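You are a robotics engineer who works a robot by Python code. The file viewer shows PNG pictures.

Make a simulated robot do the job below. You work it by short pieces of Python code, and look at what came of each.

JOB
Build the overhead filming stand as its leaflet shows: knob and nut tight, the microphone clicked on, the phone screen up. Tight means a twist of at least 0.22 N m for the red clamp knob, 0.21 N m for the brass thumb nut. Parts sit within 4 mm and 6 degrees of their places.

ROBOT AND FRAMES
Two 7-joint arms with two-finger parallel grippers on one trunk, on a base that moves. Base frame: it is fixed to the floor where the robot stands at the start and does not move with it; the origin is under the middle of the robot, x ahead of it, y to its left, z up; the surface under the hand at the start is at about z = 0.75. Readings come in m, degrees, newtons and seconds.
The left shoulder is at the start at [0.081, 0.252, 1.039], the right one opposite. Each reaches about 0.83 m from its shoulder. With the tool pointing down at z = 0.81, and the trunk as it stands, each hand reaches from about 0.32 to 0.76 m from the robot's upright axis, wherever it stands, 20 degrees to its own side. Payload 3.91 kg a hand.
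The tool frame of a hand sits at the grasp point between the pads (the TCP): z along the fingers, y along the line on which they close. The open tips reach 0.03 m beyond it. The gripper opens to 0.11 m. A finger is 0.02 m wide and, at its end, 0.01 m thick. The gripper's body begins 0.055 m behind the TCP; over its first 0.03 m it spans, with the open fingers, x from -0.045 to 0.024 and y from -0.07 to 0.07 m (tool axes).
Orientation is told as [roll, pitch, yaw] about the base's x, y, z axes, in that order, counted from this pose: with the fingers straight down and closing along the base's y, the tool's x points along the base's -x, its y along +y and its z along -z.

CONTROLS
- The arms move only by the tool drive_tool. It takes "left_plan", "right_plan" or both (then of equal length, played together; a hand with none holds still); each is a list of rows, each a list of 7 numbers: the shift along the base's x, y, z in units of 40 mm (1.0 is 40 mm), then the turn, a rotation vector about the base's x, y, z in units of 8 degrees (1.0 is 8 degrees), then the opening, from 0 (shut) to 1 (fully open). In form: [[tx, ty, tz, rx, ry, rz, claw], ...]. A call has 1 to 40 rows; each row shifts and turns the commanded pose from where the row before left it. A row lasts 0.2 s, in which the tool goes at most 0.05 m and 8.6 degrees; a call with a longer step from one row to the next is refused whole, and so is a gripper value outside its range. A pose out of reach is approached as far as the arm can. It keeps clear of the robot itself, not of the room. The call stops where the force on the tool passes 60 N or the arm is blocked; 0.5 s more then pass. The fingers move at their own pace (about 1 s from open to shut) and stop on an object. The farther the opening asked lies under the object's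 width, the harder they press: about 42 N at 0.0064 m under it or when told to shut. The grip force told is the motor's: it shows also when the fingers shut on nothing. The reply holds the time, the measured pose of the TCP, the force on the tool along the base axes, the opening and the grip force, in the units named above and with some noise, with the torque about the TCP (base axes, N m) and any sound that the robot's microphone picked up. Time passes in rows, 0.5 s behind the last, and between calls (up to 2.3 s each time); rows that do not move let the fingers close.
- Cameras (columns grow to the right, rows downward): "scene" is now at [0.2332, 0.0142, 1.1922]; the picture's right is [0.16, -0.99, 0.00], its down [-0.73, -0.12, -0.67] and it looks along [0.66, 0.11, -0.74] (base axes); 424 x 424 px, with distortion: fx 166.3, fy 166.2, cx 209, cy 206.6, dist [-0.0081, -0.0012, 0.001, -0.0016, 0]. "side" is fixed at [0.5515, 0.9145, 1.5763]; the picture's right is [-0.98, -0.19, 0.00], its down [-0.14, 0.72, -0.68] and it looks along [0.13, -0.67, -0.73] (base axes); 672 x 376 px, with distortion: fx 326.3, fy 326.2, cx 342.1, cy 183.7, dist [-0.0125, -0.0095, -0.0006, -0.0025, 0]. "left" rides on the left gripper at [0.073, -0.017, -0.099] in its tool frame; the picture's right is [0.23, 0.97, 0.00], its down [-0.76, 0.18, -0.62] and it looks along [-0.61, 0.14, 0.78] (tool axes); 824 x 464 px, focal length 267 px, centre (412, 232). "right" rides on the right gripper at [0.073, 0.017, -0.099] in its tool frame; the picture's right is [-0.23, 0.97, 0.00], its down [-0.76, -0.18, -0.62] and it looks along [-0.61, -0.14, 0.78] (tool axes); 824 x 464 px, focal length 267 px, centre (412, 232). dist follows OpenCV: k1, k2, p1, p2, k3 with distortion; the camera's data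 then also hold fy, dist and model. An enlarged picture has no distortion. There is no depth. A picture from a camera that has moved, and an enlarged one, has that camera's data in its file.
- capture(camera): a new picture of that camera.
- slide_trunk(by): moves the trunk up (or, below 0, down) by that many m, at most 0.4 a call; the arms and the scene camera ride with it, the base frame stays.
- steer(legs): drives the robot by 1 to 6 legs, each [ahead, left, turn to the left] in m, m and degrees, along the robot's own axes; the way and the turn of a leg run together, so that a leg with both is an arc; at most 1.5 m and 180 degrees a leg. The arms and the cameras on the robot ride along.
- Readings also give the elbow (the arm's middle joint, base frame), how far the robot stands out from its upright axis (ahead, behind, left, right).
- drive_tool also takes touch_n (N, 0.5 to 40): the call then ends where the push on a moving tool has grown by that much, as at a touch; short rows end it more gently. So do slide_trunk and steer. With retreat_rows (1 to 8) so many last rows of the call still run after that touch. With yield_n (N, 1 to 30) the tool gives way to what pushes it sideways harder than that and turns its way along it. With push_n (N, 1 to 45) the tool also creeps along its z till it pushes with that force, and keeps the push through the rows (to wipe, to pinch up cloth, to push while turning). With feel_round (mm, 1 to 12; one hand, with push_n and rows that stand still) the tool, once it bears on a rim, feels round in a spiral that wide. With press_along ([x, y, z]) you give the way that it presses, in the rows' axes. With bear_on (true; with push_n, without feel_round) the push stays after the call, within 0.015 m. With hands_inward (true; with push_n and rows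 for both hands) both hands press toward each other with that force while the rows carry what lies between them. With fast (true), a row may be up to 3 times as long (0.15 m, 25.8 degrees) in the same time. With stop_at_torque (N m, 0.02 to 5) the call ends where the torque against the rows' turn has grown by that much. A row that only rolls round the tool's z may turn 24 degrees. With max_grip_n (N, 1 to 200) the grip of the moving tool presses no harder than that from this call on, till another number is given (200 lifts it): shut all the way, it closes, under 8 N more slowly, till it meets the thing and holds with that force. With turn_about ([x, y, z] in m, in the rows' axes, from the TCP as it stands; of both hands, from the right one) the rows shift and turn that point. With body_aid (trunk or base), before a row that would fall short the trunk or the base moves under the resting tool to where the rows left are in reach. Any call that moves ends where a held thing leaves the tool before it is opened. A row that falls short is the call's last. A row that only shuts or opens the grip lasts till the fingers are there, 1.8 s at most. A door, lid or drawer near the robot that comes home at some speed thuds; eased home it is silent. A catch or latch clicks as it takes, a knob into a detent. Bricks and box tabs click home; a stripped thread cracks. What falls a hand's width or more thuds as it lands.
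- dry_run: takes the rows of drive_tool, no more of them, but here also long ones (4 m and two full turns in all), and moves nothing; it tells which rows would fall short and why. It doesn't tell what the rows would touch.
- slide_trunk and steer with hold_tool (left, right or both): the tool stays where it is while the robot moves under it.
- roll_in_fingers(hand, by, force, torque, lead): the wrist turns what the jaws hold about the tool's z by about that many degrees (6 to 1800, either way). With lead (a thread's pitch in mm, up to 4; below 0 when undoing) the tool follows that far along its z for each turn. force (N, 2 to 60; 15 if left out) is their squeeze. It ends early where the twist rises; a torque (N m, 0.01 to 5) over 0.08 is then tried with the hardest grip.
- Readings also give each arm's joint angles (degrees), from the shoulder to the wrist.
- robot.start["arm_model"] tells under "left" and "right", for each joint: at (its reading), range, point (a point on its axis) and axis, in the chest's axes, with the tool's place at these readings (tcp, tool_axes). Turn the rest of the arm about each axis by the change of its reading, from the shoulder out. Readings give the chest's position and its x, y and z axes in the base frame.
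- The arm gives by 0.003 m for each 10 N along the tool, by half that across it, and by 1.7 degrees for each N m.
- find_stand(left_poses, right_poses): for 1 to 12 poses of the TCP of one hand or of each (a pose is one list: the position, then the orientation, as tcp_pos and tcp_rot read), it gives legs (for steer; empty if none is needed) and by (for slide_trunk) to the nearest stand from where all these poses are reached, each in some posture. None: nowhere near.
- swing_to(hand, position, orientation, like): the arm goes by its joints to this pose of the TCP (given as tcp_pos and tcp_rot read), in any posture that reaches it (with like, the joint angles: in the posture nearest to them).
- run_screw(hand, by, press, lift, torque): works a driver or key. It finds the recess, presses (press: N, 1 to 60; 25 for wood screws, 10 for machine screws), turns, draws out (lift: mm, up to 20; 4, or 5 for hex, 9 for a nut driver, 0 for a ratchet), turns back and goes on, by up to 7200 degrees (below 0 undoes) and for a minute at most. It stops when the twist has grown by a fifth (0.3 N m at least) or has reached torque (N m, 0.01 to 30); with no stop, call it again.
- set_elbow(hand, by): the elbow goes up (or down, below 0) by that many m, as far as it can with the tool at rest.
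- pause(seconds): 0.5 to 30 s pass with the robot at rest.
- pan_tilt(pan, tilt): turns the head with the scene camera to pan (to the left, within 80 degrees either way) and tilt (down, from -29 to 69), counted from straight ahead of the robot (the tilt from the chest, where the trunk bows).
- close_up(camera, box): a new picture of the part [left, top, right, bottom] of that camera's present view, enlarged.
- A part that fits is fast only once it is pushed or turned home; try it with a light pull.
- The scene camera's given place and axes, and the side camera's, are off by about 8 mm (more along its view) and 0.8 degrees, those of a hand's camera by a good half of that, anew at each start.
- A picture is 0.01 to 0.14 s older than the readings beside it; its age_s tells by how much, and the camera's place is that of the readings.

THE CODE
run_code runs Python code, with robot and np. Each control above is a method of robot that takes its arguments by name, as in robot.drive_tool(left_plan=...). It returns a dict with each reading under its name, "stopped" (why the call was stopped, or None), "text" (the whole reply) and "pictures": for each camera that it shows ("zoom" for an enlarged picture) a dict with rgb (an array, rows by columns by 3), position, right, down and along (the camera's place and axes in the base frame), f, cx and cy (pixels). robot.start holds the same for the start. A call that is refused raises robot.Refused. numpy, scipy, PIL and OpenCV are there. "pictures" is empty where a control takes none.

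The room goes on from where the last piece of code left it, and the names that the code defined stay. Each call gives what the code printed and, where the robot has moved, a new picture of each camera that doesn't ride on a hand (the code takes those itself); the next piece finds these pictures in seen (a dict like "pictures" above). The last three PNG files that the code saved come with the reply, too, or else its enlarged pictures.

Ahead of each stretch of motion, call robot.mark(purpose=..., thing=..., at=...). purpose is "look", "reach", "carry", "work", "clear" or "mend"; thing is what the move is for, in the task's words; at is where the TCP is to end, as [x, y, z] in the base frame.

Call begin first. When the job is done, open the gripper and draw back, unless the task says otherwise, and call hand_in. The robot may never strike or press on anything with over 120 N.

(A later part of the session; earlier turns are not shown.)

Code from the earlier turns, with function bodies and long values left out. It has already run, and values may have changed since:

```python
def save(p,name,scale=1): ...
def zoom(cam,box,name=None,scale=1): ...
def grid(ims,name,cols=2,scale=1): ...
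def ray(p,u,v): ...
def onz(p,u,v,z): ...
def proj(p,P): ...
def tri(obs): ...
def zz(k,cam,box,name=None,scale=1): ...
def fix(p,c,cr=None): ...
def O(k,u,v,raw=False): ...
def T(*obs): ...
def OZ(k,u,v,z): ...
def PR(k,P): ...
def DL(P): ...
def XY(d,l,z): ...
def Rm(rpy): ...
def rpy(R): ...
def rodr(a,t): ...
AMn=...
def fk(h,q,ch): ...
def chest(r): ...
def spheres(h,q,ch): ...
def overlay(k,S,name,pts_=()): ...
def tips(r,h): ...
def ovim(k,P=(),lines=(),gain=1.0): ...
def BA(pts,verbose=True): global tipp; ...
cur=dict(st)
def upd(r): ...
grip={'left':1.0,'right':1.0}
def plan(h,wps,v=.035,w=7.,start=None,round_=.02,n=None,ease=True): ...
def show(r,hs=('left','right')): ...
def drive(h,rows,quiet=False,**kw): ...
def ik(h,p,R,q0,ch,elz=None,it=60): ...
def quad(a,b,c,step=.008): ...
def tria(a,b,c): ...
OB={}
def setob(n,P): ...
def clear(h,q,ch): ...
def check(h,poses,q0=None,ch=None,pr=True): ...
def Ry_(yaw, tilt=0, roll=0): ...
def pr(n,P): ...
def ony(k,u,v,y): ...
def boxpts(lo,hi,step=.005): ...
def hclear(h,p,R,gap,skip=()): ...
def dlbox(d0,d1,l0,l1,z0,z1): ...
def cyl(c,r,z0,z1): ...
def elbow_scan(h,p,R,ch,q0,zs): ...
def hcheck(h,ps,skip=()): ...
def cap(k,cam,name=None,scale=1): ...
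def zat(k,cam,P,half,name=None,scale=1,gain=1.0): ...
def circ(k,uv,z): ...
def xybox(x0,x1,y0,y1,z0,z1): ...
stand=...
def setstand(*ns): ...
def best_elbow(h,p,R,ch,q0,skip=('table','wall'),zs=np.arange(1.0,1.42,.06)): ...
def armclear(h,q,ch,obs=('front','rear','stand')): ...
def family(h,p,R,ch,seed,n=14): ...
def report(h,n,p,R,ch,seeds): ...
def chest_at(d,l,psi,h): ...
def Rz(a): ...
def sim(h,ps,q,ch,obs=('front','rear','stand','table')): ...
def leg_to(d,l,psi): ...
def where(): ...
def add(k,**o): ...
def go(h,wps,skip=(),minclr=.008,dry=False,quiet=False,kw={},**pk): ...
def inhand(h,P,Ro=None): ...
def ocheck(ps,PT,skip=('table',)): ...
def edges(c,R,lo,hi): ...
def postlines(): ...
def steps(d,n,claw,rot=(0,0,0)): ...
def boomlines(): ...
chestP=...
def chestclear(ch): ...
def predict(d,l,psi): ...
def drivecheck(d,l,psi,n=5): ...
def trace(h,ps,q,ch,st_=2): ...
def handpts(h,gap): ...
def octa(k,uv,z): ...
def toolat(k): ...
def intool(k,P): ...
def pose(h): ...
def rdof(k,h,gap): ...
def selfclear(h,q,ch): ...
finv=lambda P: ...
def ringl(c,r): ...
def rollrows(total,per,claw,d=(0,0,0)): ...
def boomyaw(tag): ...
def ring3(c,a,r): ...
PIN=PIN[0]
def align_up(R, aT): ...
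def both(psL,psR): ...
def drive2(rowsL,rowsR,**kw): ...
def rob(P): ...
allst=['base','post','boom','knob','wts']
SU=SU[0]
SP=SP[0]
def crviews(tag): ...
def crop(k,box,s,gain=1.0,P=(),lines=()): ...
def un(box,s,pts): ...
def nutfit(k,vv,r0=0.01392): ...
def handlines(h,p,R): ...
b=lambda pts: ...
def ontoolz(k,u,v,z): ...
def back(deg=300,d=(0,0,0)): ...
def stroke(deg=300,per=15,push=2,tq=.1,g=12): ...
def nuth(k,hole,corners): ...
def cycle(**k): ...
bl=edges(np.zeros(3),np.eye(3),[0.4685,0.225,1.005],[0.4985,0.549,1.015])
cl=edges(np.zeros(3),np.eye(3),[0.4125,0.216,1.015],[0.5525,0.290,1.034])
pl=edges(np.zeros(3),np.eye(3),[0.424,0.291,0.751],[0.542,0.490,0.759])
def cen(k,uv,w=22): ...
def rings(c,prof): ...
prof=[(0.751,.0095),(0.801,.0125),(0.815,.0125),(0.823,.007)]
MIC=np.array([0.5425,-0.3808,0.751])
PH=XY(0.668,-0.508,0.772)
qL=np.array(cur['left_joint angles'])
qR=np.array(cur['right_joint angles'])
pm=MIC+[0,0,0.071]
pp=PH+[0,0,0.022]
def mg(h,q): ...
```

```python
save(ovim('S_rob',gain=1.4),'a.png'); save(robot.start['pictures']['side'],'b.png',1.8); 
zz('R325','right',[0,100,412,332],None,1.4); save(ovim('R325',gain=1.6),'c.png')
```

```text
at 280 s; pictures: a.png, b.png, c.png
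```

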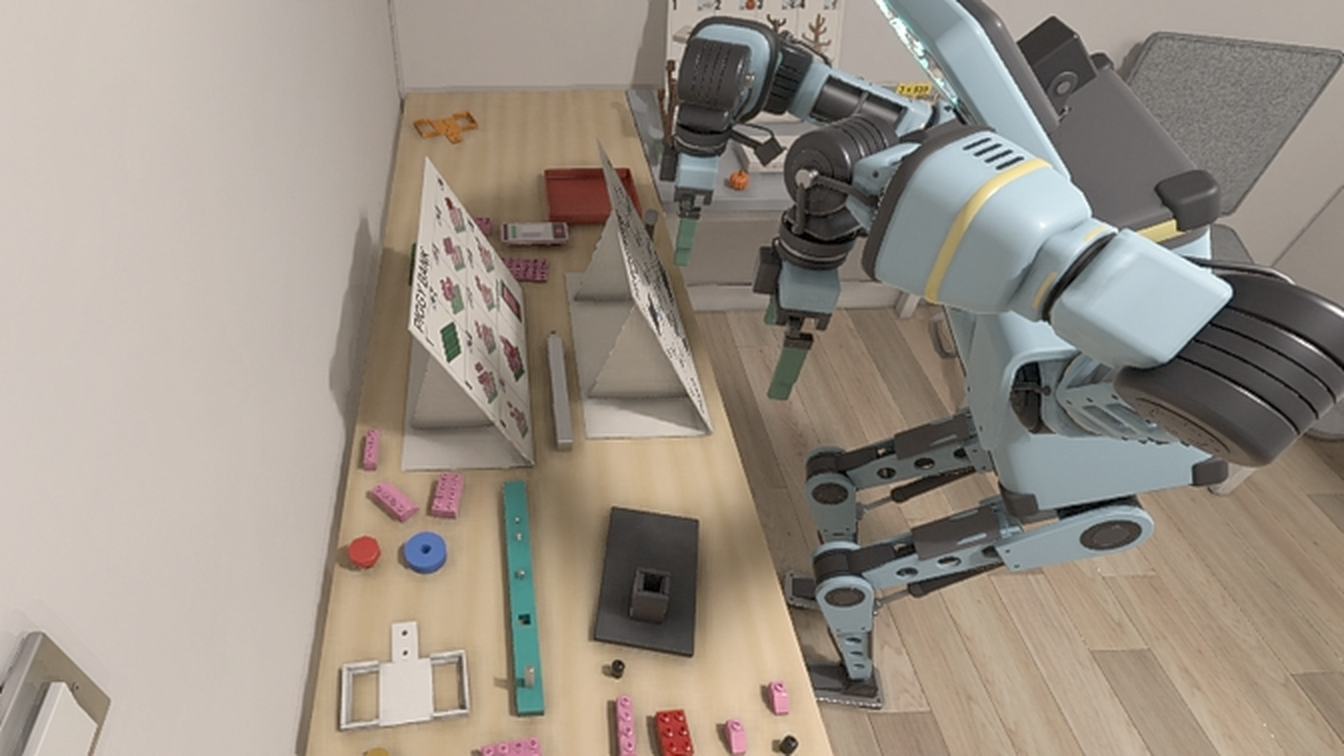

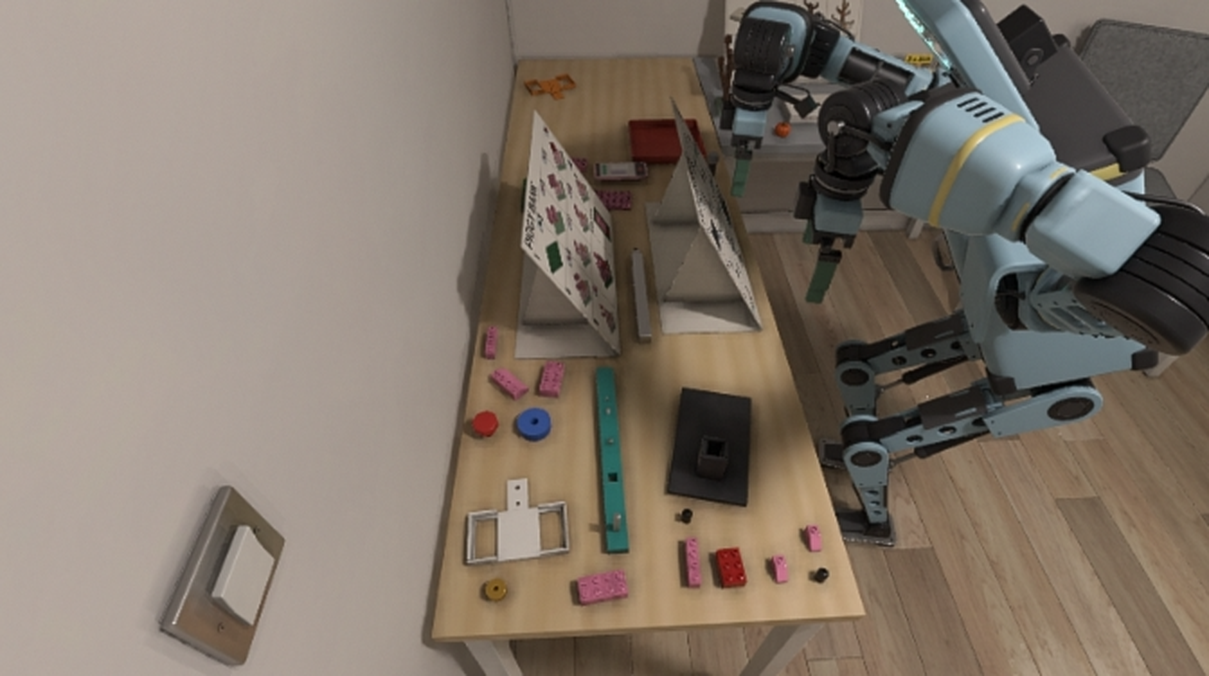

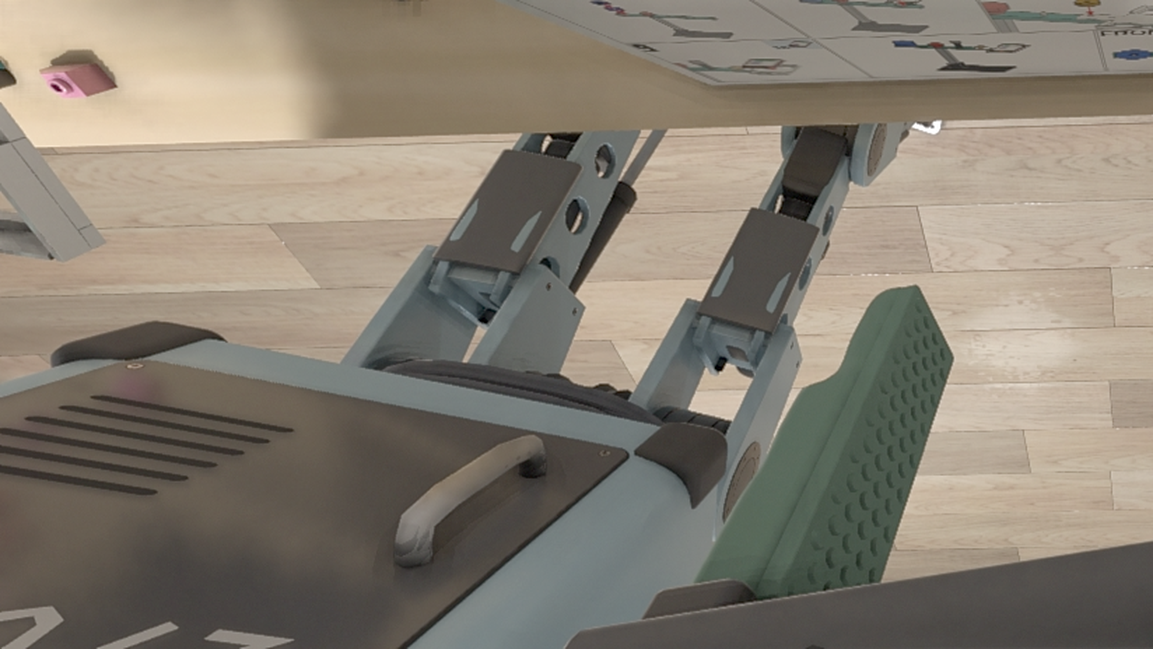

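```python
for d,l,psi in[(0.12,-0.40,-10),(0.08,-0.40,-10),(0.08,-0.40,0),(0.12,-0.40,0),(0.10,-0.40,-18),(0.05,-0.40,-5),(0.08,-0.36,-12)]:
    ch2,f,Rr=predict(d,l,psi); X=ch2[0]+chestP@ch2[1].T; print((d,l,psi),chestclear(ch2),'side',round(float(OB['side'].query(X)[0].min()),3))
    for h,p,R,q,nm in(('left',pm,Ry_(0),qL,'L0'),('left',pm,Ry_(-30,15),qL,'L15'),('right',pp,Ry_(-167),qR,'R')):
        F=family(h,p,R,ch2,q)
        print('   ',nm,' '.join('%.2f:%d/%d/%d'%(fk(h,x,ch2)[2][3][2],armclear(h,x,ch2)*1000,selfclear(h,x,ch2)[0]*1000,mg(h,x)) for x in F[::max(1,len(F)//7)]))
```

```text
(0.12, -0.4, -10) {'stand': 0.385, 'front': 0.239, 'table': 0.215} side 0.069
    L0 1.26:67/-12/7 1.22:51/6/15 1.18:39/22/21 1.14:28/34/26 1.09:22/40/29 1.05:19/42/28 1.01:20/38/20 0.97:25/30/13 0.95:32/19/7 0.92:41/5/3
    L15 1.26:79/-12/5 1.22:66/9/12 1.18:53/27/20 1.13:42/40/28 1.09:34/48/31 1.04:32/51/27 1.00:33/49/21 0.97:41/42/15 0.93:50/32/8
    R 1.15:81/10/10 1.14:81/16/17 1.12:81/20/19 1.10:81/22/21 1.08:81/22/21 1.06:81/20/21 1.04:81/16/19 1.03:81/11/17 1.01:82/3/10
(0.08, -0.4, -10) {'stand': 0.404, 'front': 0.273, 'table': 0.247} side 0.069
    L0 1.25:73/-6/7 1.22:60/11/15 1.18:49/26/23 1.14:42/37/27 1.10:37/42/30 1.06:35/44/30 1.02:35/40/22 0.98:38/32/15 0.95:43/20/9 0.93:50/6/4
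    L15 1.26:88/-5/4 1.22:76/15/12 1.18:66/32/21 1.14:57/45/30 1.09:52/52/34 1.05:49/54/29 1.01:51/51/23 0.97:56/44/17 0.94:63/33/10 0.92:72/19/2
    R 
(0.08, -0.4, 0) {'stand': 0.398, 'front': 0.302, 'table': 0.274} side 0.063
    L0 1.24:82/-19/2 1.21:72/-8/7 1.18:62/4/12 1.14:55/14/16 1.10:50/19/19 1.06:48/20/21 1.02:48/16/21 0.99:51/8/16 0.96:56/-3/11 0.94:62/-18/6
    L15 1.26:101/-23/2 1.22:89/-5/10 1.18:79/11/16 1.14:72/23/21 1.09:67/30/25 1.05:66/32/27 1.01:67/29/25 0.97:70/21/18 0.94:76/9/10
    R 1.16:81/32/10 1.14:81/38/21 1.12:81/42/30 1.10:81/45/32 1.08:81/46/32 1.06:81/44/31 1.04:81/40/30 1.03:81/34/26 1.01:82/26/14 1.00:81/18/3
(0.12, -0.4, 0) {'stand': 0.377, 'front': 0.267, 'table': 0.241} side 0.063
    L0 1.22:62/-11/6 1.18:51/2/11 1.14:43/13/16 1.09:38/19/19 1.05:36/20/21 1.01:37/16/21 0.98:40/9/14 0.95:46/-3/8 0.93:53/-18/4
    L15 1.23:79/-9/8 1.18:68/7/14 1.14:59/21/20 1.09:53/28/24 1.04:51/31/26 1.00:52/28/23 0.97:58/21/16 0.94:66/10/8
    R 1.18:82/39/8 1.16:82/48/19 1.14:82/55/30 1.11:82/59/38 1.08:82/60/39 1.06:82/59/35 1.03:81/54/30 1.01:81/46/25 0.99:81/36/17 0.97:82/23/6
(0.1, -0.4, -18) {'stand': 0.406, 'front': 0.235, 'table': 0.212} side 0.078
    L0 1.26:64/8/6 1.22:48/27/14 1.18:35/43/23 1.14:23/54/32 1.09:16/60/38 1.05:14/61/29 1.01:15/58/21 0.98:19/51/14 0.95:26/40/8 0.92:36/26/3
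    L15 1.26:74/9/4 1.22:61/30/11 1.18:47/47/20 1.13:37/60/29 1.09:25/67/30 1.05:22/69/26 1.01:22/68/21 0.97:30/61/15 0.94:44/52/9 0.91:55/39/2
    R 
(0.05, -0.4, -5) {'stand': 0.416, 'front': 0.314, 'table': 0.287} side 0.065
    L0 1.24:84/-11/7 1.21:73/2/13 1.18:64/15/18 1.14:57/25/22 1.10:53/30/25 1.06:50/31/26 1.02:50/27/24 0.99:53/19/17 0.97:57/8/11 0.95:63/-7/7
    L15 1.26:102/-12/4 1.22:90/7/12 1.18:81/23/21 1.14:74/35/27 1.10:70/42/30 1.05:68/44/32 1.01:69/40/26 0.98:72/33/19 0.95:77/20/11 0.93:84/5/2
    R 
(0.08, -0.36, -12) {'stand': 0.372, 'front': 0.268, 'table': 0.242} side 0.111
    L0 1.24:73/-11/7 1.21:60/3/14 1.18:50/17/19 1.14:42/27/23 1.10:37/32/26 1.06:34/33/27 1.02:34/29/22 0.99:37/21/16 0.96:43/10/10 0.94:50/-5/6
    L15 1.26:91/-14/5 1.22:78/6/13 1.18:67/22/21 1.14:57/35/27 1.09:50/42/30 1.05:47/44/30 1.01:48/41/24 0.97:53/33/17 0.94:61/21/9
    R
at 280 s; pictures: none, as the robot has not moved
```

```python
print('far end',DL(OZ('S302',575,66,.751)),DL(OZ('S302',770,66,.751)))
for a,b_ in[((1047,395),(291,100)),((1130,207),(243,92)),((990,290),(238,135))]:
    P,e=T(('R324',*a),('S324',*b_)); print(DL(P).round(3),e)
setob('side',np.concatenate([dlbox(-0.3,0.39,-0.70,-0.655,0.69,0.73),dlbox(0.22,0.40,-0.92,-0.72,0.95,0.99),dlbox(-0.1,0.35,-1.15,-1.0,1.0,1.05)]))
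MST=(0.10,-0.40,-5.)
ch=chest(cur); p,R=pose('left')
ch2,f,Rr=predict(*MST)
Rg=Ry_(-30,15); hd=MIC+[0,0,0.060]; pgm=hd-Rg@np.array([0,0,0.012])
tp=rob([0.40,0.06,1.125]); Rt=Rr.T@Ry_(-35,8)
print(tp,rpy(Rt),DL(f(tp)))
wps=[(p+[0,0,0.045],None,None),(tp,Rt,0.45)]
ps,rows=go('left',wps,dry=True,round_=.015)
Q,s=sim('left',ps,np.array(cur['left_joint angles']),ch); print([selfclear('left',q,ch)[0] for q in Q])
qR=np.array(cur['right_joint angles'])
# drive
x,y,hdg=cur['robot x, y, heading']; d0,l0,_=DL(np.array([x,y,0])); best={}
for t in np.linspace(0,1,9):
    c3,f3,R3=predict(d0+(MST[0]-d0)*t,l0+(MST[1]-l0)*t,hdg-12.95+(MST[2]-hdg+12.95)*t)
    for h,q in(('left',Q[-1]),('right',qR)):
        for k,(v,s) in clear(h,q,c3).items(): best[h+k]=min(best.get(h+k,9),v)
    for k,v in hclear('left',f3(tp),R3@Rt,.05).items(): best['hand'+k]=min(best.get('hand'+k,9),v)
print({k:v for k,v in best.items() if v<.15})
g0=grip['left']; grip['left']=.45
ps2,rows2=plan('left',[(pgm+[-0.03,0.01,0.16],Rg,None),(pgm+[0,0,0.07],Rg,None),(pgm,Rg,None)],start=(f(tp),Rr@Rt)); grip['left']=g0
Q2,s=sim('left',ps2,Q[-1],ch2); print(s); hcheck('left',ps2); print([(selfclear('left',q,ch2)[0],float(fk('left',q,ch2)[2][3][2].round(2))) for q in Q2])
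```

```text
far end [ 0.9754 -1.2134  0.751 ] [ 0.3936 -1.1995  0.751 ]
[ 0.283 -0.859  0.941] [0.0014, 0.0014]
[ 0.418 -0.687  1.013] [0.0212, 0.0212]
[ 0.375 -0.744  0.947] [0.011, 0.011]
[0.5949 0.282  1.125 ] [  0.0061  -7.858  -48.3659] [ 0.5037 -0.3751  1.125 ]
7 rows err 0.000 clr (0.116, 'stand', 'up', 2) margin [61 49 71  7 77 13 38] step 5 end [ 109   26  -73  115  -87  100 -134]
hand {'stand': (0.009, 0)}
[0.049, 0.048, 0.064, 0.085, 0.083, 0.08, 0.079]
{'leftfront': 0.147, 'leftstand': 0.112, 'handfront': 0.08, 'handstand': 0.061}
err 0.000 clr (0.077, 'front', 'el', 7) margin [62 31 44 21 32 16 40] step 5 end [  83    8 -103  105 -132   75 -114]
hand {'front': (0.04, 11), 'mic': (0.012, 10), 'tray': (0.043, 11)}
[(0.078, 1.22), (0.074, 1.21), (0.069, 1.2), (0.062, 1.19), (0.056, 1.17), (0.05, 1.16), (0.047, 1.14), (0.046, 1.12), (0.045, 1.11), (0.044, 1.09), (0.043, 1.08), (0.042, 1.07)]
at 280 s; pictures: none, as the robot has not moved
```

```python
robot.mark(purpose='clear',thing='brass thumb nut',at=[float(x) for x in tp])
r=go('left',wps,round_=.015)
zat('S330','side',[0.4825,0.34,1.025],0.09,None,scale=1.6); zat('C330','scene',[0.4825,0.37,1.02],0.15,None,scale=2.6)
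save(ovim('S330',[PIN,SP],bl+cl,gain=1.3),'a.png'); save(ovim('C330',[PIN,SP],bl+cl+pl,gain=1.2),'b.png')
drivecheck(*MST); print(leg_to(*MST))
```

```text
7 rows err 0.000 clr (0.116, 'stand', 'up', 2) margin [61 49 71  7 77 13 38] step 5 end [ 109   26  -73  115  -87  100 -134]
hand {'stand': (0.009, 0)}
stopped: None
left joints allow a turn about the tool's z of: [30.0, -310.0]
left [0.5948 0.2803 1.1262] [  0.2  -7.7 -48.3] [-0.3  0.5 -0.8] [-0.08 -0.02  0.01] 0.0491 0.1 [ 112.4   26.2  -76.6  114.7  -85.4   97.1 -133.9] [0.5785 0.598  1.2426] DL [0.6425 0.1399 1.1262]
{'chest-stand': 0.09, 'chest-table': 0.097, 'lefthand-front': 0.08, 'lefthand-stand': 0.061}
[-0.01790111710972958, -0.6284949039578984, 13.35]
at 282 s; pictures: scene, side, a.png, b.png
```

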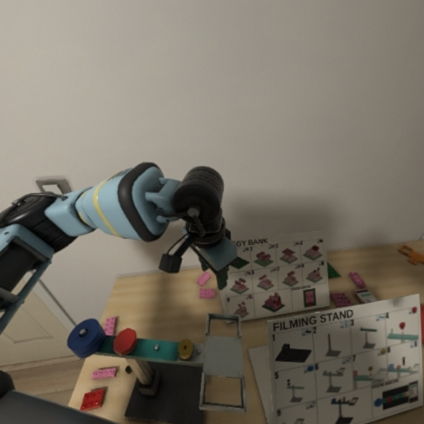

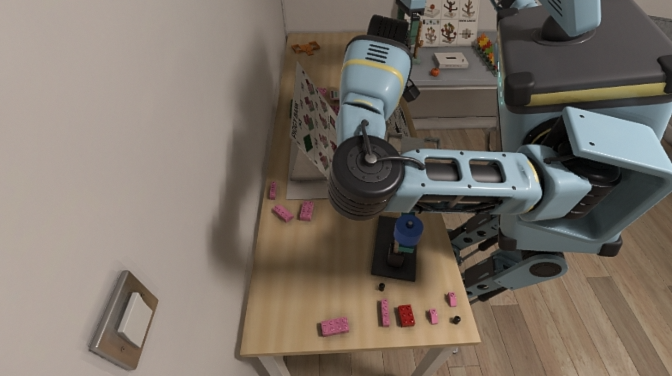

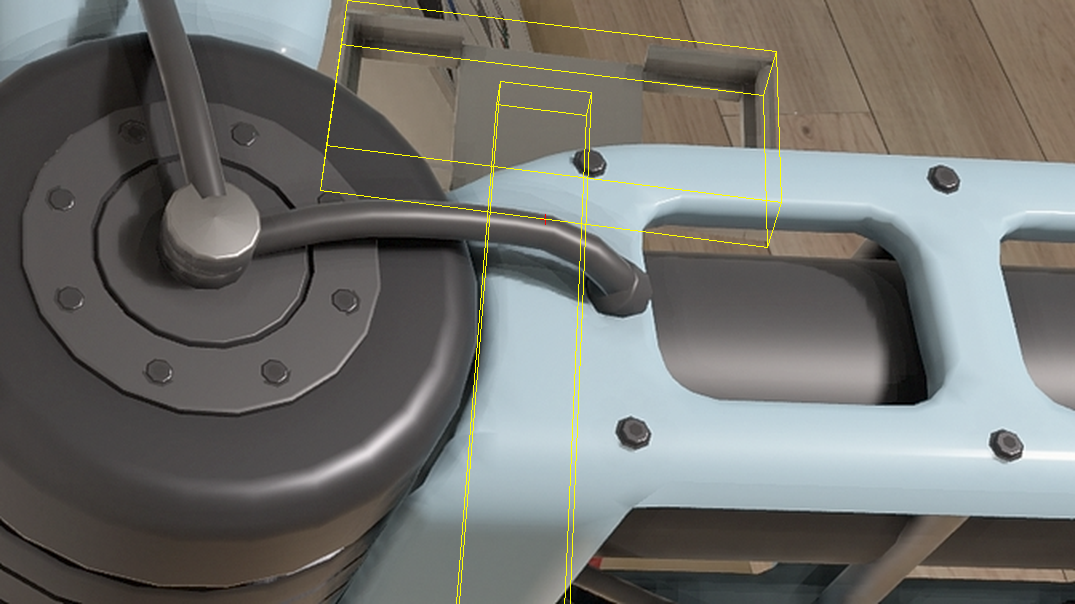

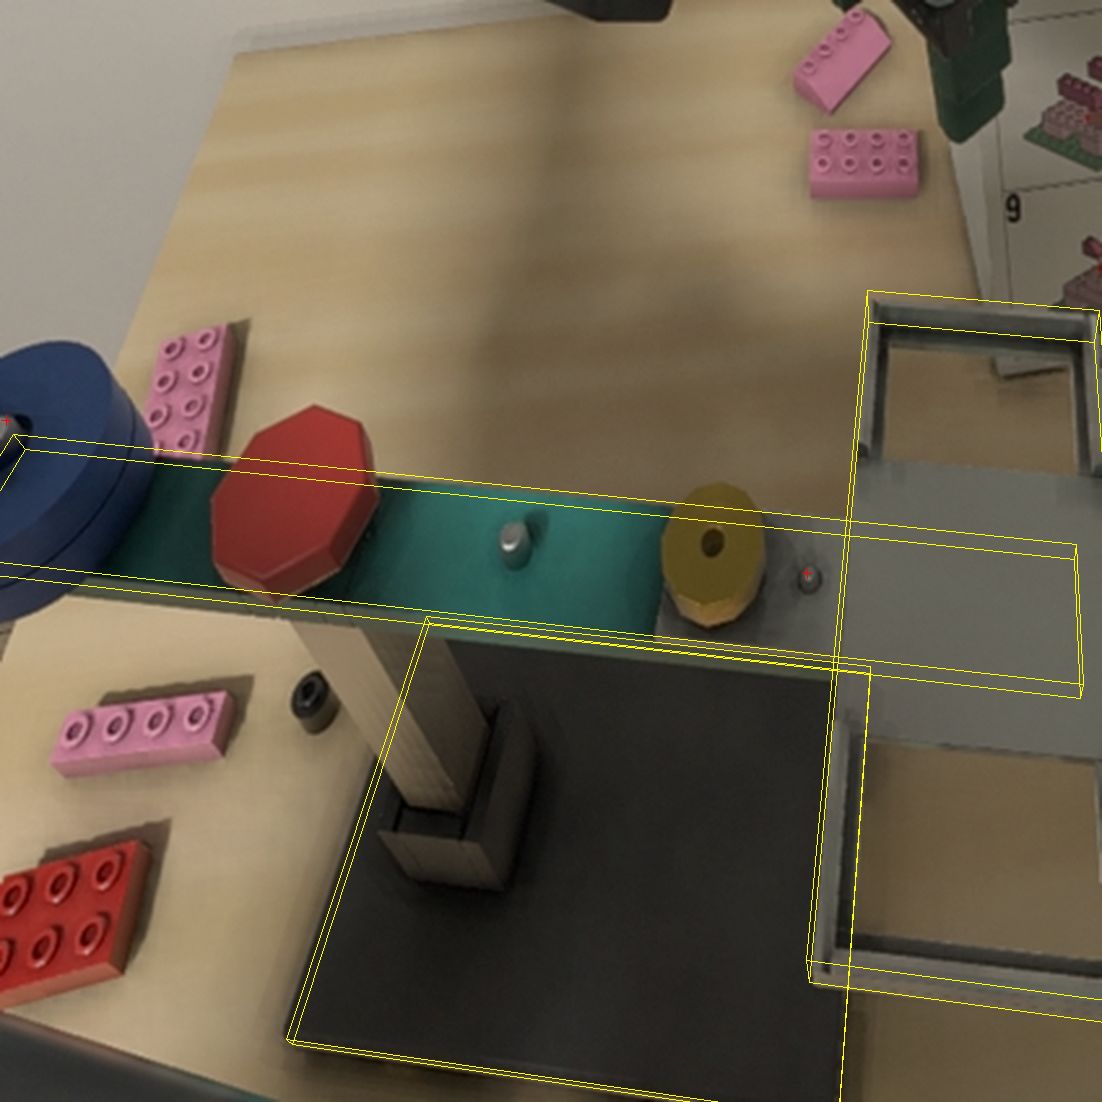

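```python
robot.mark(purpose='reach',thing='microphone',at=[float(x) for x in pgm])
r=upd(robot.steer(legs=[leg_to(*MST)])); print(r['stopped']); where(); show(r)
cap('L331','left',None,1.4); save(ovim('L331',[hd],rings(MIC,prof),gain=1.2),'a.png')
cap('R331','right',None,1.4); save(ovim('R331',[PH],gain=1.2),'b.png')
zat('S331','side',[0.4825,0.37,1.025],0.10,None,scale=1.6); save(ovim('S331',[PIN,SP],bl+cl,gain=1.3),'c.png')
```

```text
None
robot DL [ 0.1043 -0.4114] psi -4.449999999999999 chest [0.2143, -0.3721, 1.2184] [-0.466, 0.048]
stopped: None
left [ 0.5792 -0.2602  1.1246] [  0.3  -7.7 -34.5] [ 0.2 -0.3 -1. ] [0.01 0.02 0.01] 0.0491 0.0 [ 112.4   26.3  -76.5  114.8  -85.4   97.1 -134. ] [0.4825 0.0464 1.2438] DL [ 0.5062 -0.3834  1.1246]
right [ 0.6275 -0.6838  1.1599] [   0.    -0.1 -141.3] [ 0.  -0.1  0.4] [0.04 0.   0.  ] 0.0872 0.1 [ 144.1   72.  -106.7  116.6  -72.2  101.1   14.7] [ 0.4235 -0.9059  1.2822] DL [ 0.4583 -0.807   1.1599]
at 288 s; pictures: scene, side, a.png, b.png, c.png
```

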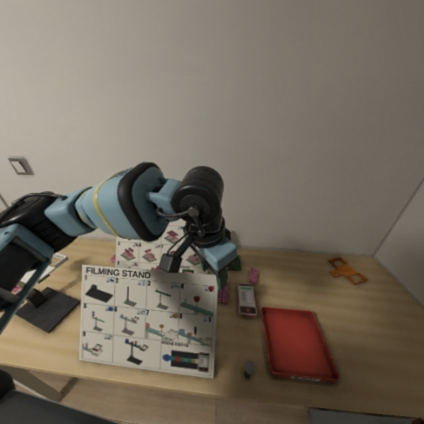

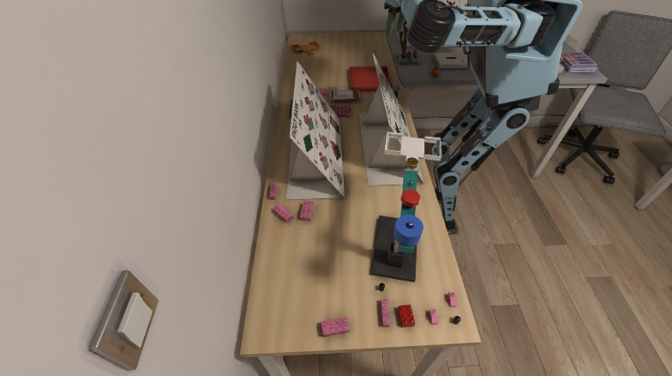

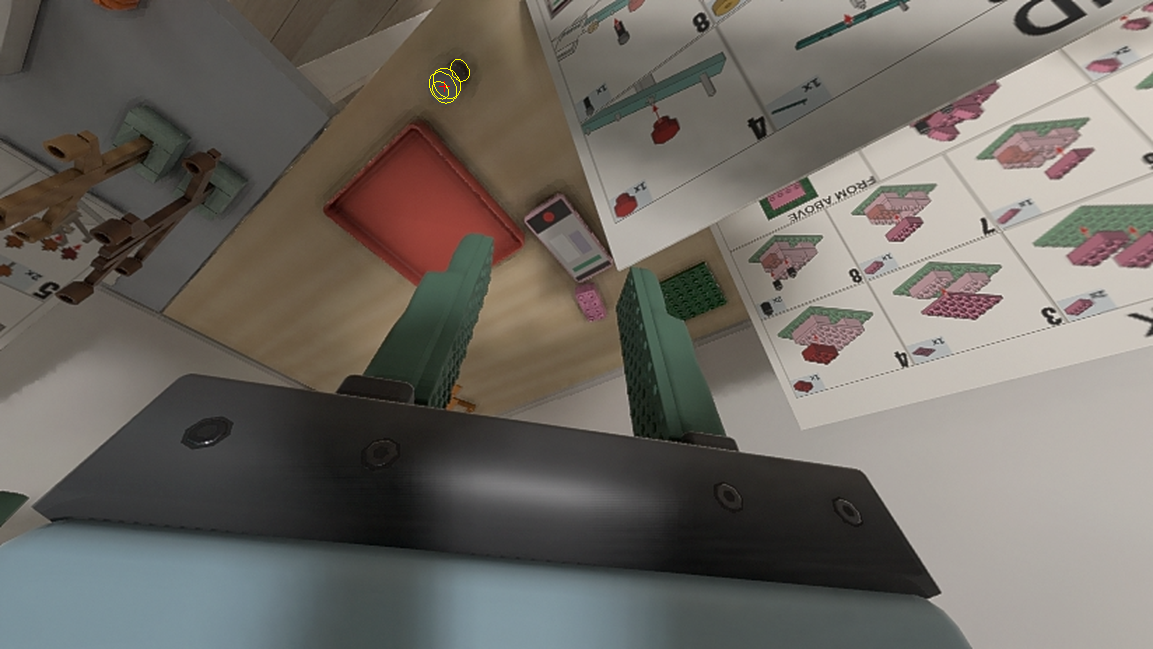

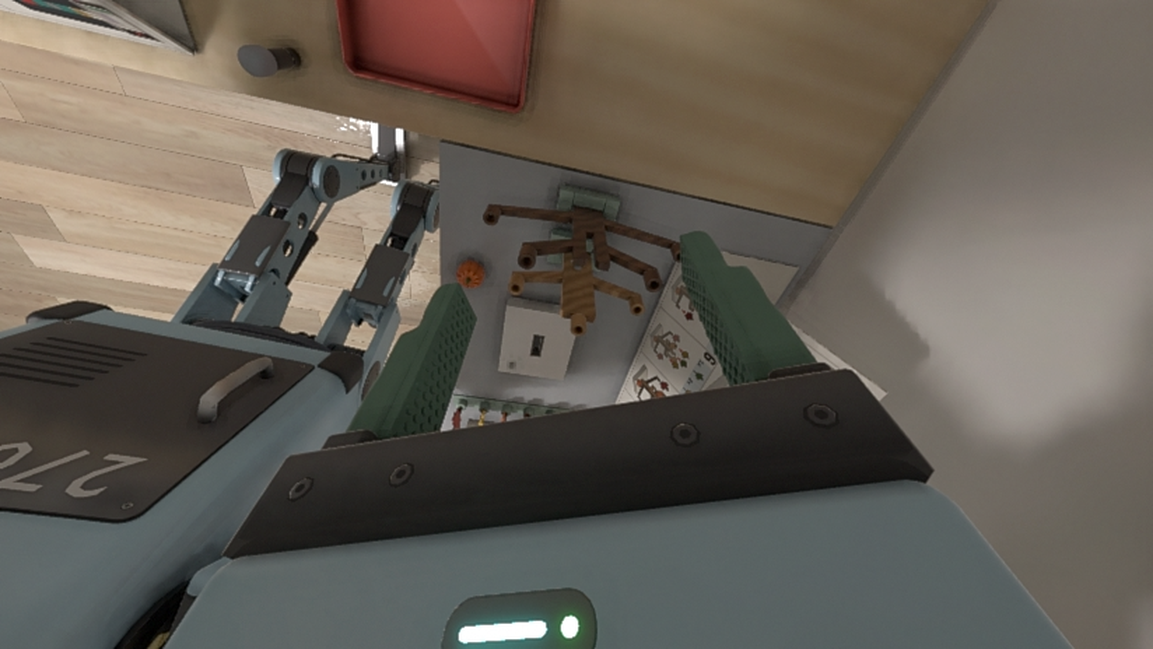

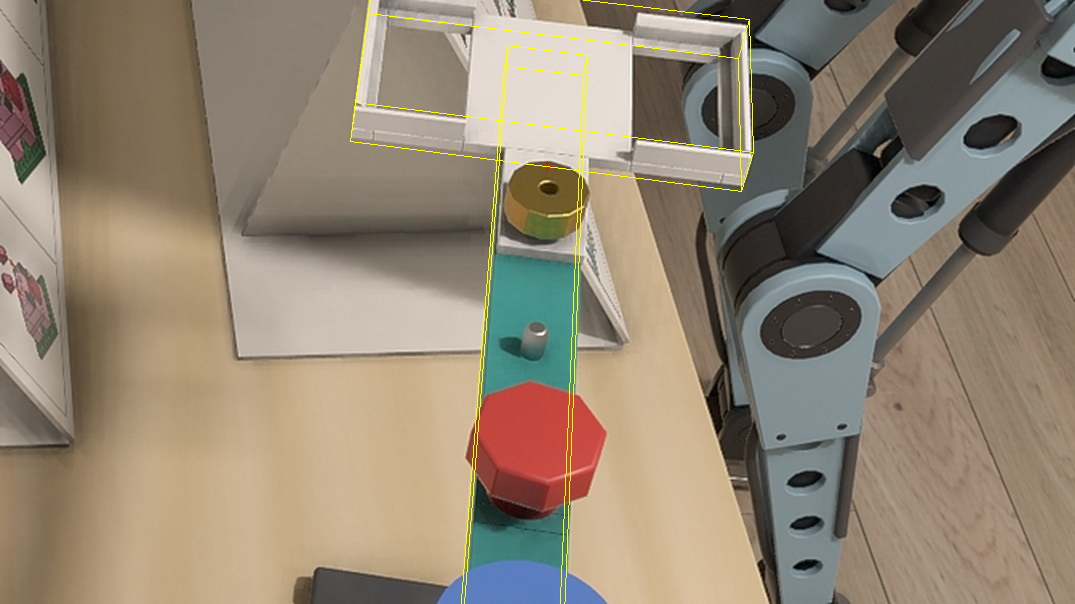

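```python
zat('L332','left',PH,0.065,None,scale=1.4); save(ovim('L332',[PH],gain=1.4),'a.png')
zat('C332','scene',PH,0.065,None,scale=2.2); save(ovim('C332',[PH],gain=1.4),'b.png')
zat('S332','side',PH,0.04,None,scale=1.8); save(ovim('S332',[PH],gain=1.3),'c.png')
```

```text
at 288 s; pictures: a.png, b.png, c.png
```

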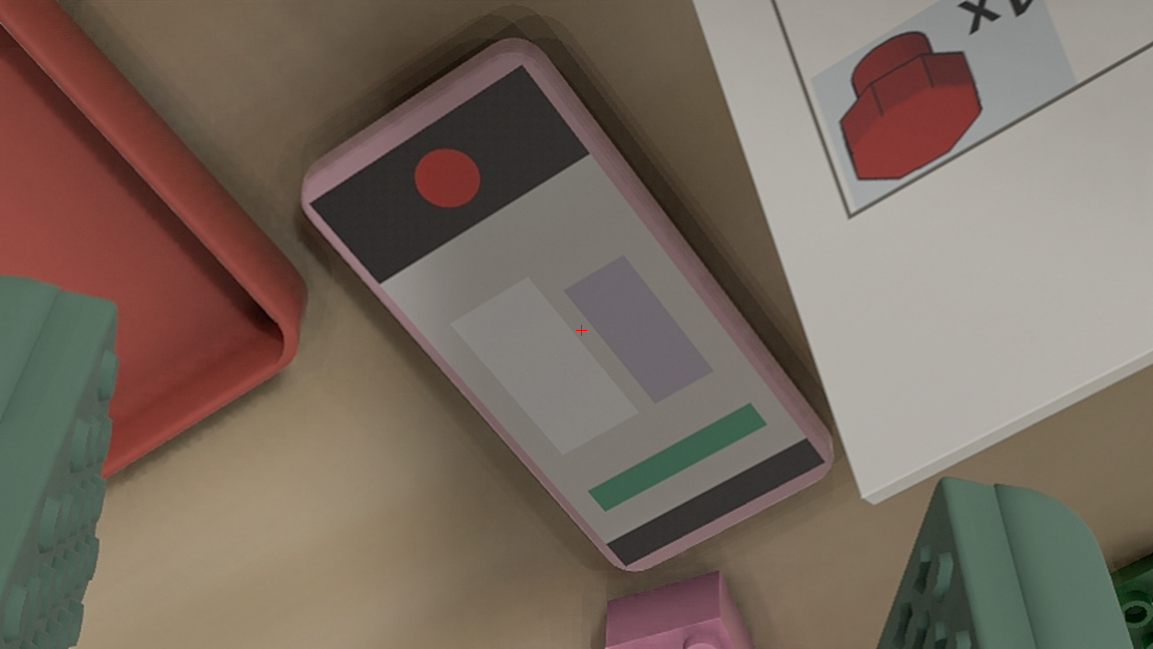

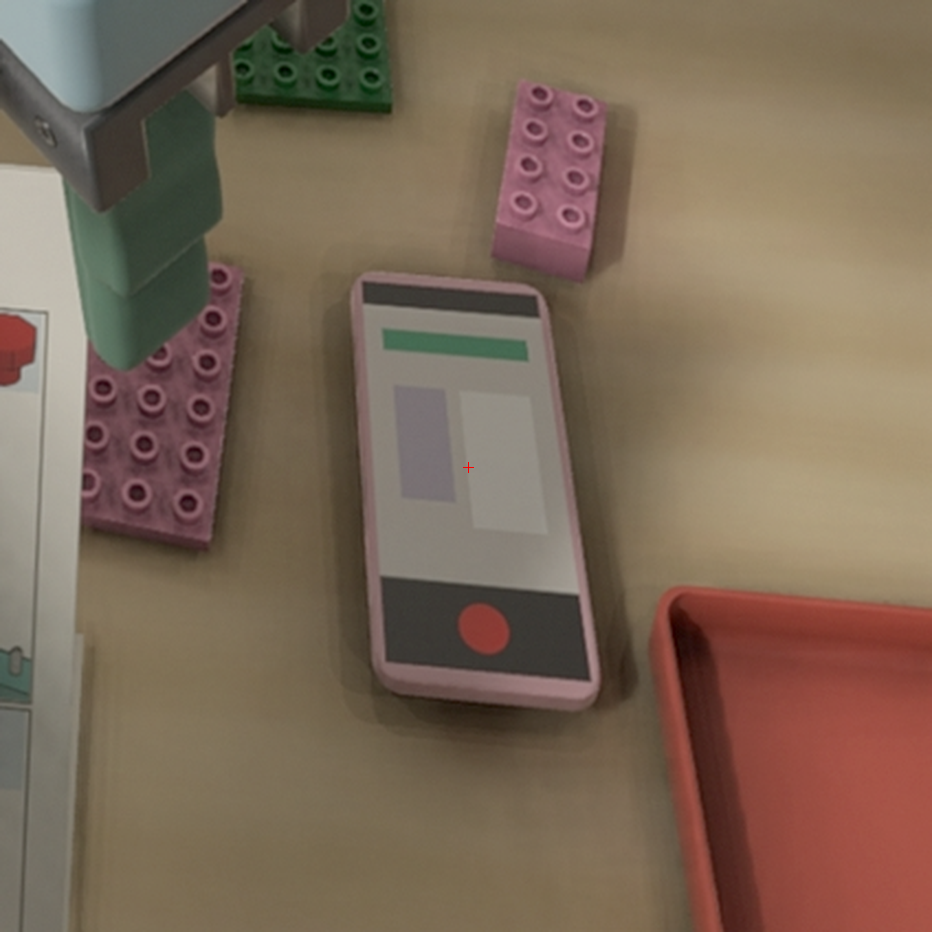

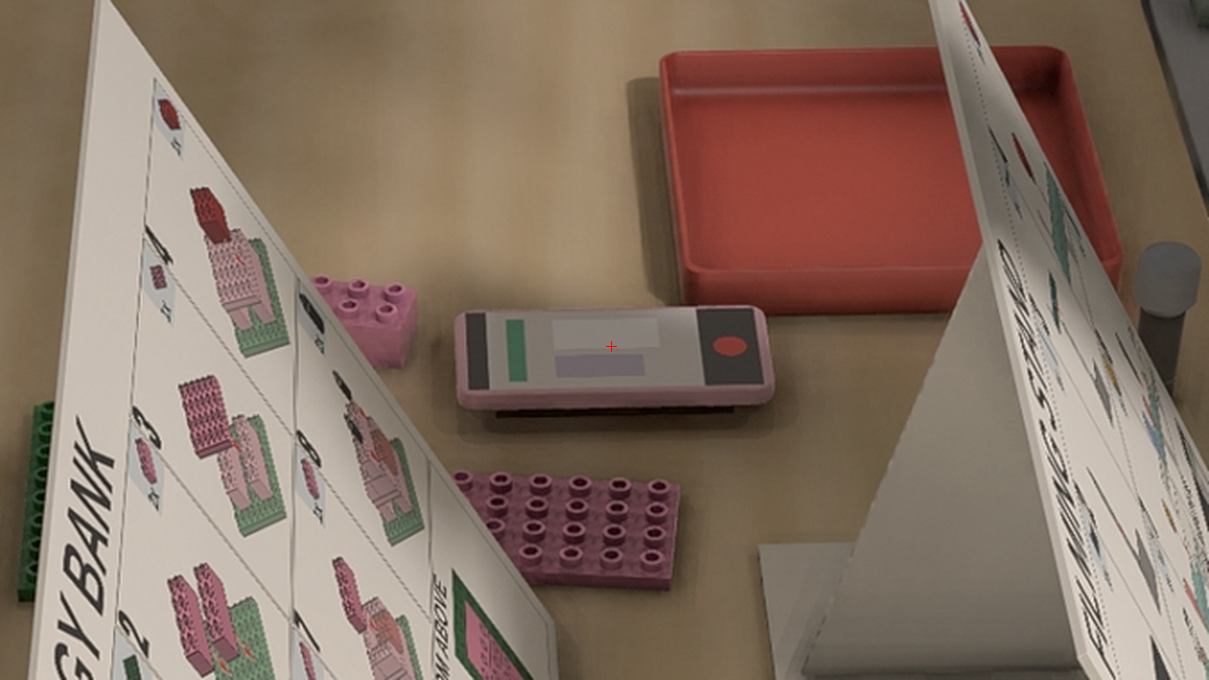

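```python
cs={'nl':((522,65),(386,661),(762,384)),'nr':((309,204),(591,680),(753,309)),'fr':((626,566),(537,297),(466,313)),'fl':((825,461),(363,283),(468,390))}
PC={}
for k,(a,b_,c) in cs.items():
    PC[k],e=T(('L332',*a),('C332',*b_),('S332',*c)); print(k,PC[k],e,DL(PC[k]))
PHc=np.mean(list(PC.values()),0); ax=(PC['fl']+PC['fr']-PC['nl']-PC['nr'])/2; wd=(PC['fl']-PC['fr']+PC['nl']-PC['nr'])/2
print(PHc,np.linalg.norm(ax),np.linalg.norm(wd),np.degrees(np.arctan2(ax[1],ax[0])),np.degrees(np.arctan2(wd[1],wd[0]))-90)
phyaw=np.degrees(np.arctan2(ax[1],ax[0]))
Lp=edges(PHc,Rz(phyaw),[-.0655,-.0325,-.009],[.0655,.0325,0])
save(crop('S332',(400,250,850,470),2,1.3,lines=Lp),'a.png'); save(ovim('L332',lines=Lp,gain=1.3),'b.png')
ch=chest(cur)
wps=[(pgm+[-0.03,0.012,0.17],Rg,0.45),(pgm+[-0.003,0.002,0.05],Rg,0.45)]
ps,rows=go('left',wps,dry=True,round_=.03)
Q,s=sim('left',ps,np.array(cur['left_joint angles']),ch); print([(selfclear('left',q,ch)[0],float(fk('left',q,ch)[2][3][2].round(2))) for q in Q])
for k,(P_,R_) in enumerate([(ps[i][0],ps[i][1]) for i in(3,6,-1)]+[(pgm,Rg)]): report('left',str(k),P_,R_,ch,[Q[-1]])
```

```text
nl [ 0.7001 -0.3315  0.7718] [0.0012, 0.0008, 0.0008] [ 0.608  -0.48    0.7718]
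nr [ 0.7129 -0.3874  0.7721] [0.0016, 0.0009, 0.0016] [ 0.6079 -0.5373  0.7721]
fr [ 0.8305 -0.3597  0.7726] [0.0014, 0.0005, 0.0011] [ 0.7288 -0.5367  0.7726]
fl [ 0.818  -0.3041  0.7718] [0.001, 0.0004, 0.0008] [ 0.729  -0.4796  0.7718]
[ 0.7654 -0.3457  0.7721] 0.12094436613375921 0.057196187326503375 13.17232453237896 12.802530219800317
11 rows err 0.000 clr (0.087, 'front', 'el', 7) margin [58 32 44 20 38 19 40] step 5 end [  90    9 -103  112 -126   77 -110]
hand {'mic': (0.023, 10)}
[(0.077, 1.24), (0.073, 1.23), (0.068, 1.22), (0.063, 1.21), (0.057, 1.19), (0.051, 1.18), (0.048, 1.16), (0.048, 1.14), (0.047, 1.13), (0.046, 1.11), (0.046, 1.11)]
   0 1.48:215 1.46:215 1.44:216 1.41:216 1.37:216 1.32:208 1.27:190 1.21:142 1.16:100 1.11:73 best [ 138   14 -113  123  -84   58 -116]
   1 1.43:192 1.41:192 1.37:191 1.32:179 1.27:161 1.22:141 1.16:98 1.11:71 1.06:67 best [ 156  -17 -136  122  -89   19  -91]
   2 1.32:132 1.29:116 1.25:102 1.21:89 1.16:77 1.11:69 1.06:66 1.01:67 0.98:71 0.94:79 0.92:90 best [ 133  -19 -141  112 -111   28  -78]
   3 1.25:87 1.22:75 1.17:66 1.13:57 1.08:52 1.04:51 1.00:53 0.96:59 0.93:68 best [ 119  -14 -140  106 -118   36  -82]
at 288 s; pictures: a.png, b.png
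```

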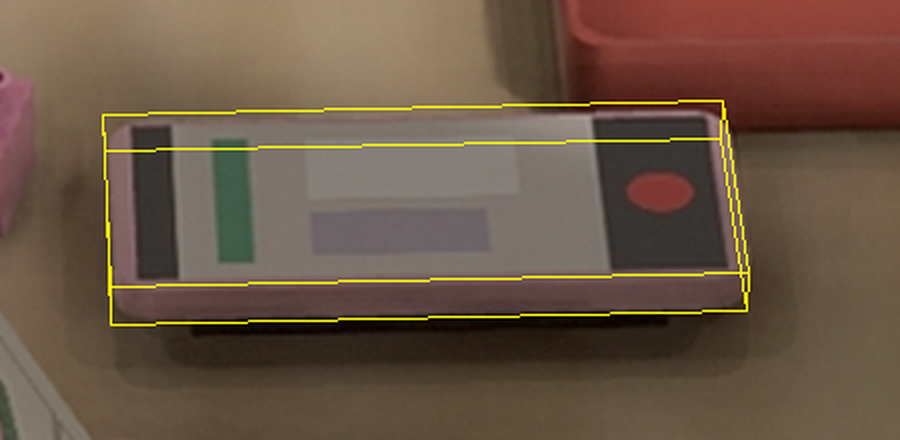

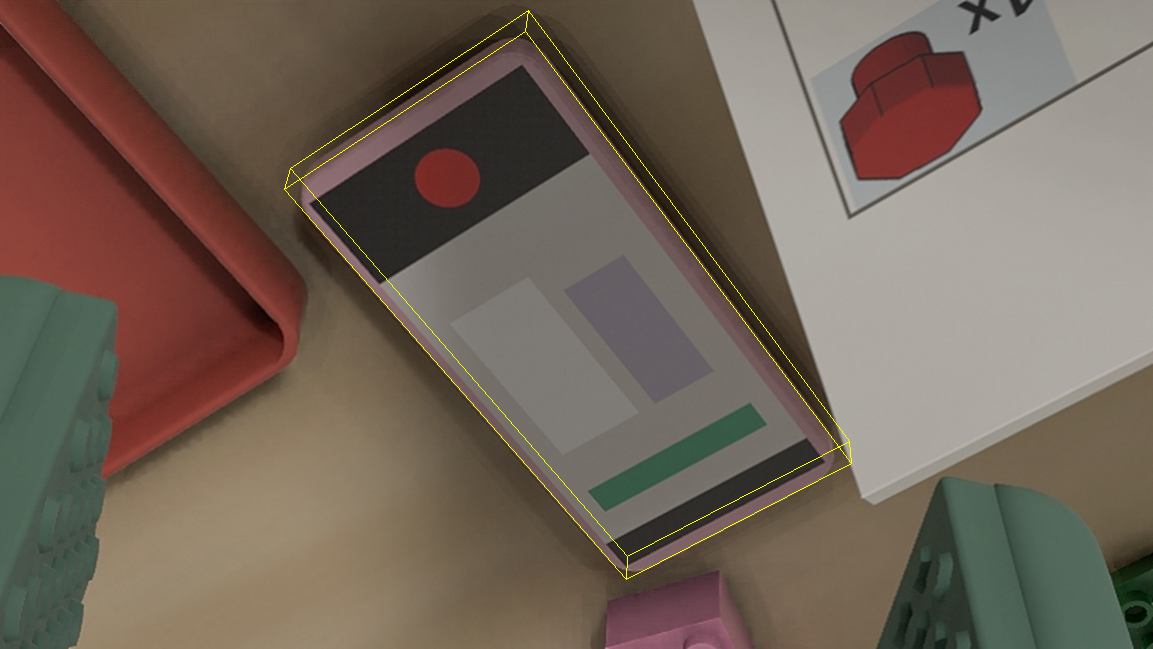

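```python
r=go('left',wps,round_=.03)
zat('L333','left',MIC+[0,0,.045],0.05,None,scale=1.4); save(ovim('L333',[hd],rings(MIC,prof),gain=1.4),'a.png')
zat('C333','scene',MIC+[0,0,.06],0.06,None,scale=2.2); save(ovim('C333',[hd],rings(MIC,prof),gain=1.4),'b.png')
print(toolat('L333')[0],intool('L333',hd), clear('left',np.array(cur['left_joint angles']),chest(cur))['front'])
```

```text
11 rows err 0.000 clr (0.087, 'front', 'el', 7) margin [58 32 44 20 38 19 40] step 5 end [  90    9 -103  112 -126   77 -110]
hand {'mic': (0.023, 10)}
stopped: None
left joints allow a turn about the tool's z of: [80.0, -320.0]
left [ 0.5375 -0.3768  0.8719] [  0.2 -14.7 -30.1] [ 0.9 -0.5 -0.6] [-0.01  0.01 -0.01] 0.0491 0.1 [  90.4    9.3 -102.2  111.5 -125.6   77.5 -110.8] [ 0.5034 -0.0472  1.1041] DL [ 0.4394 -0.4877  0.8719]
[ 0.5375 -0.3768  0.8722] [ 0.0094 -0.001   0.0608] (0.056, 'body')
at 291 s; pictures: scene, side, a.png, b.png
```

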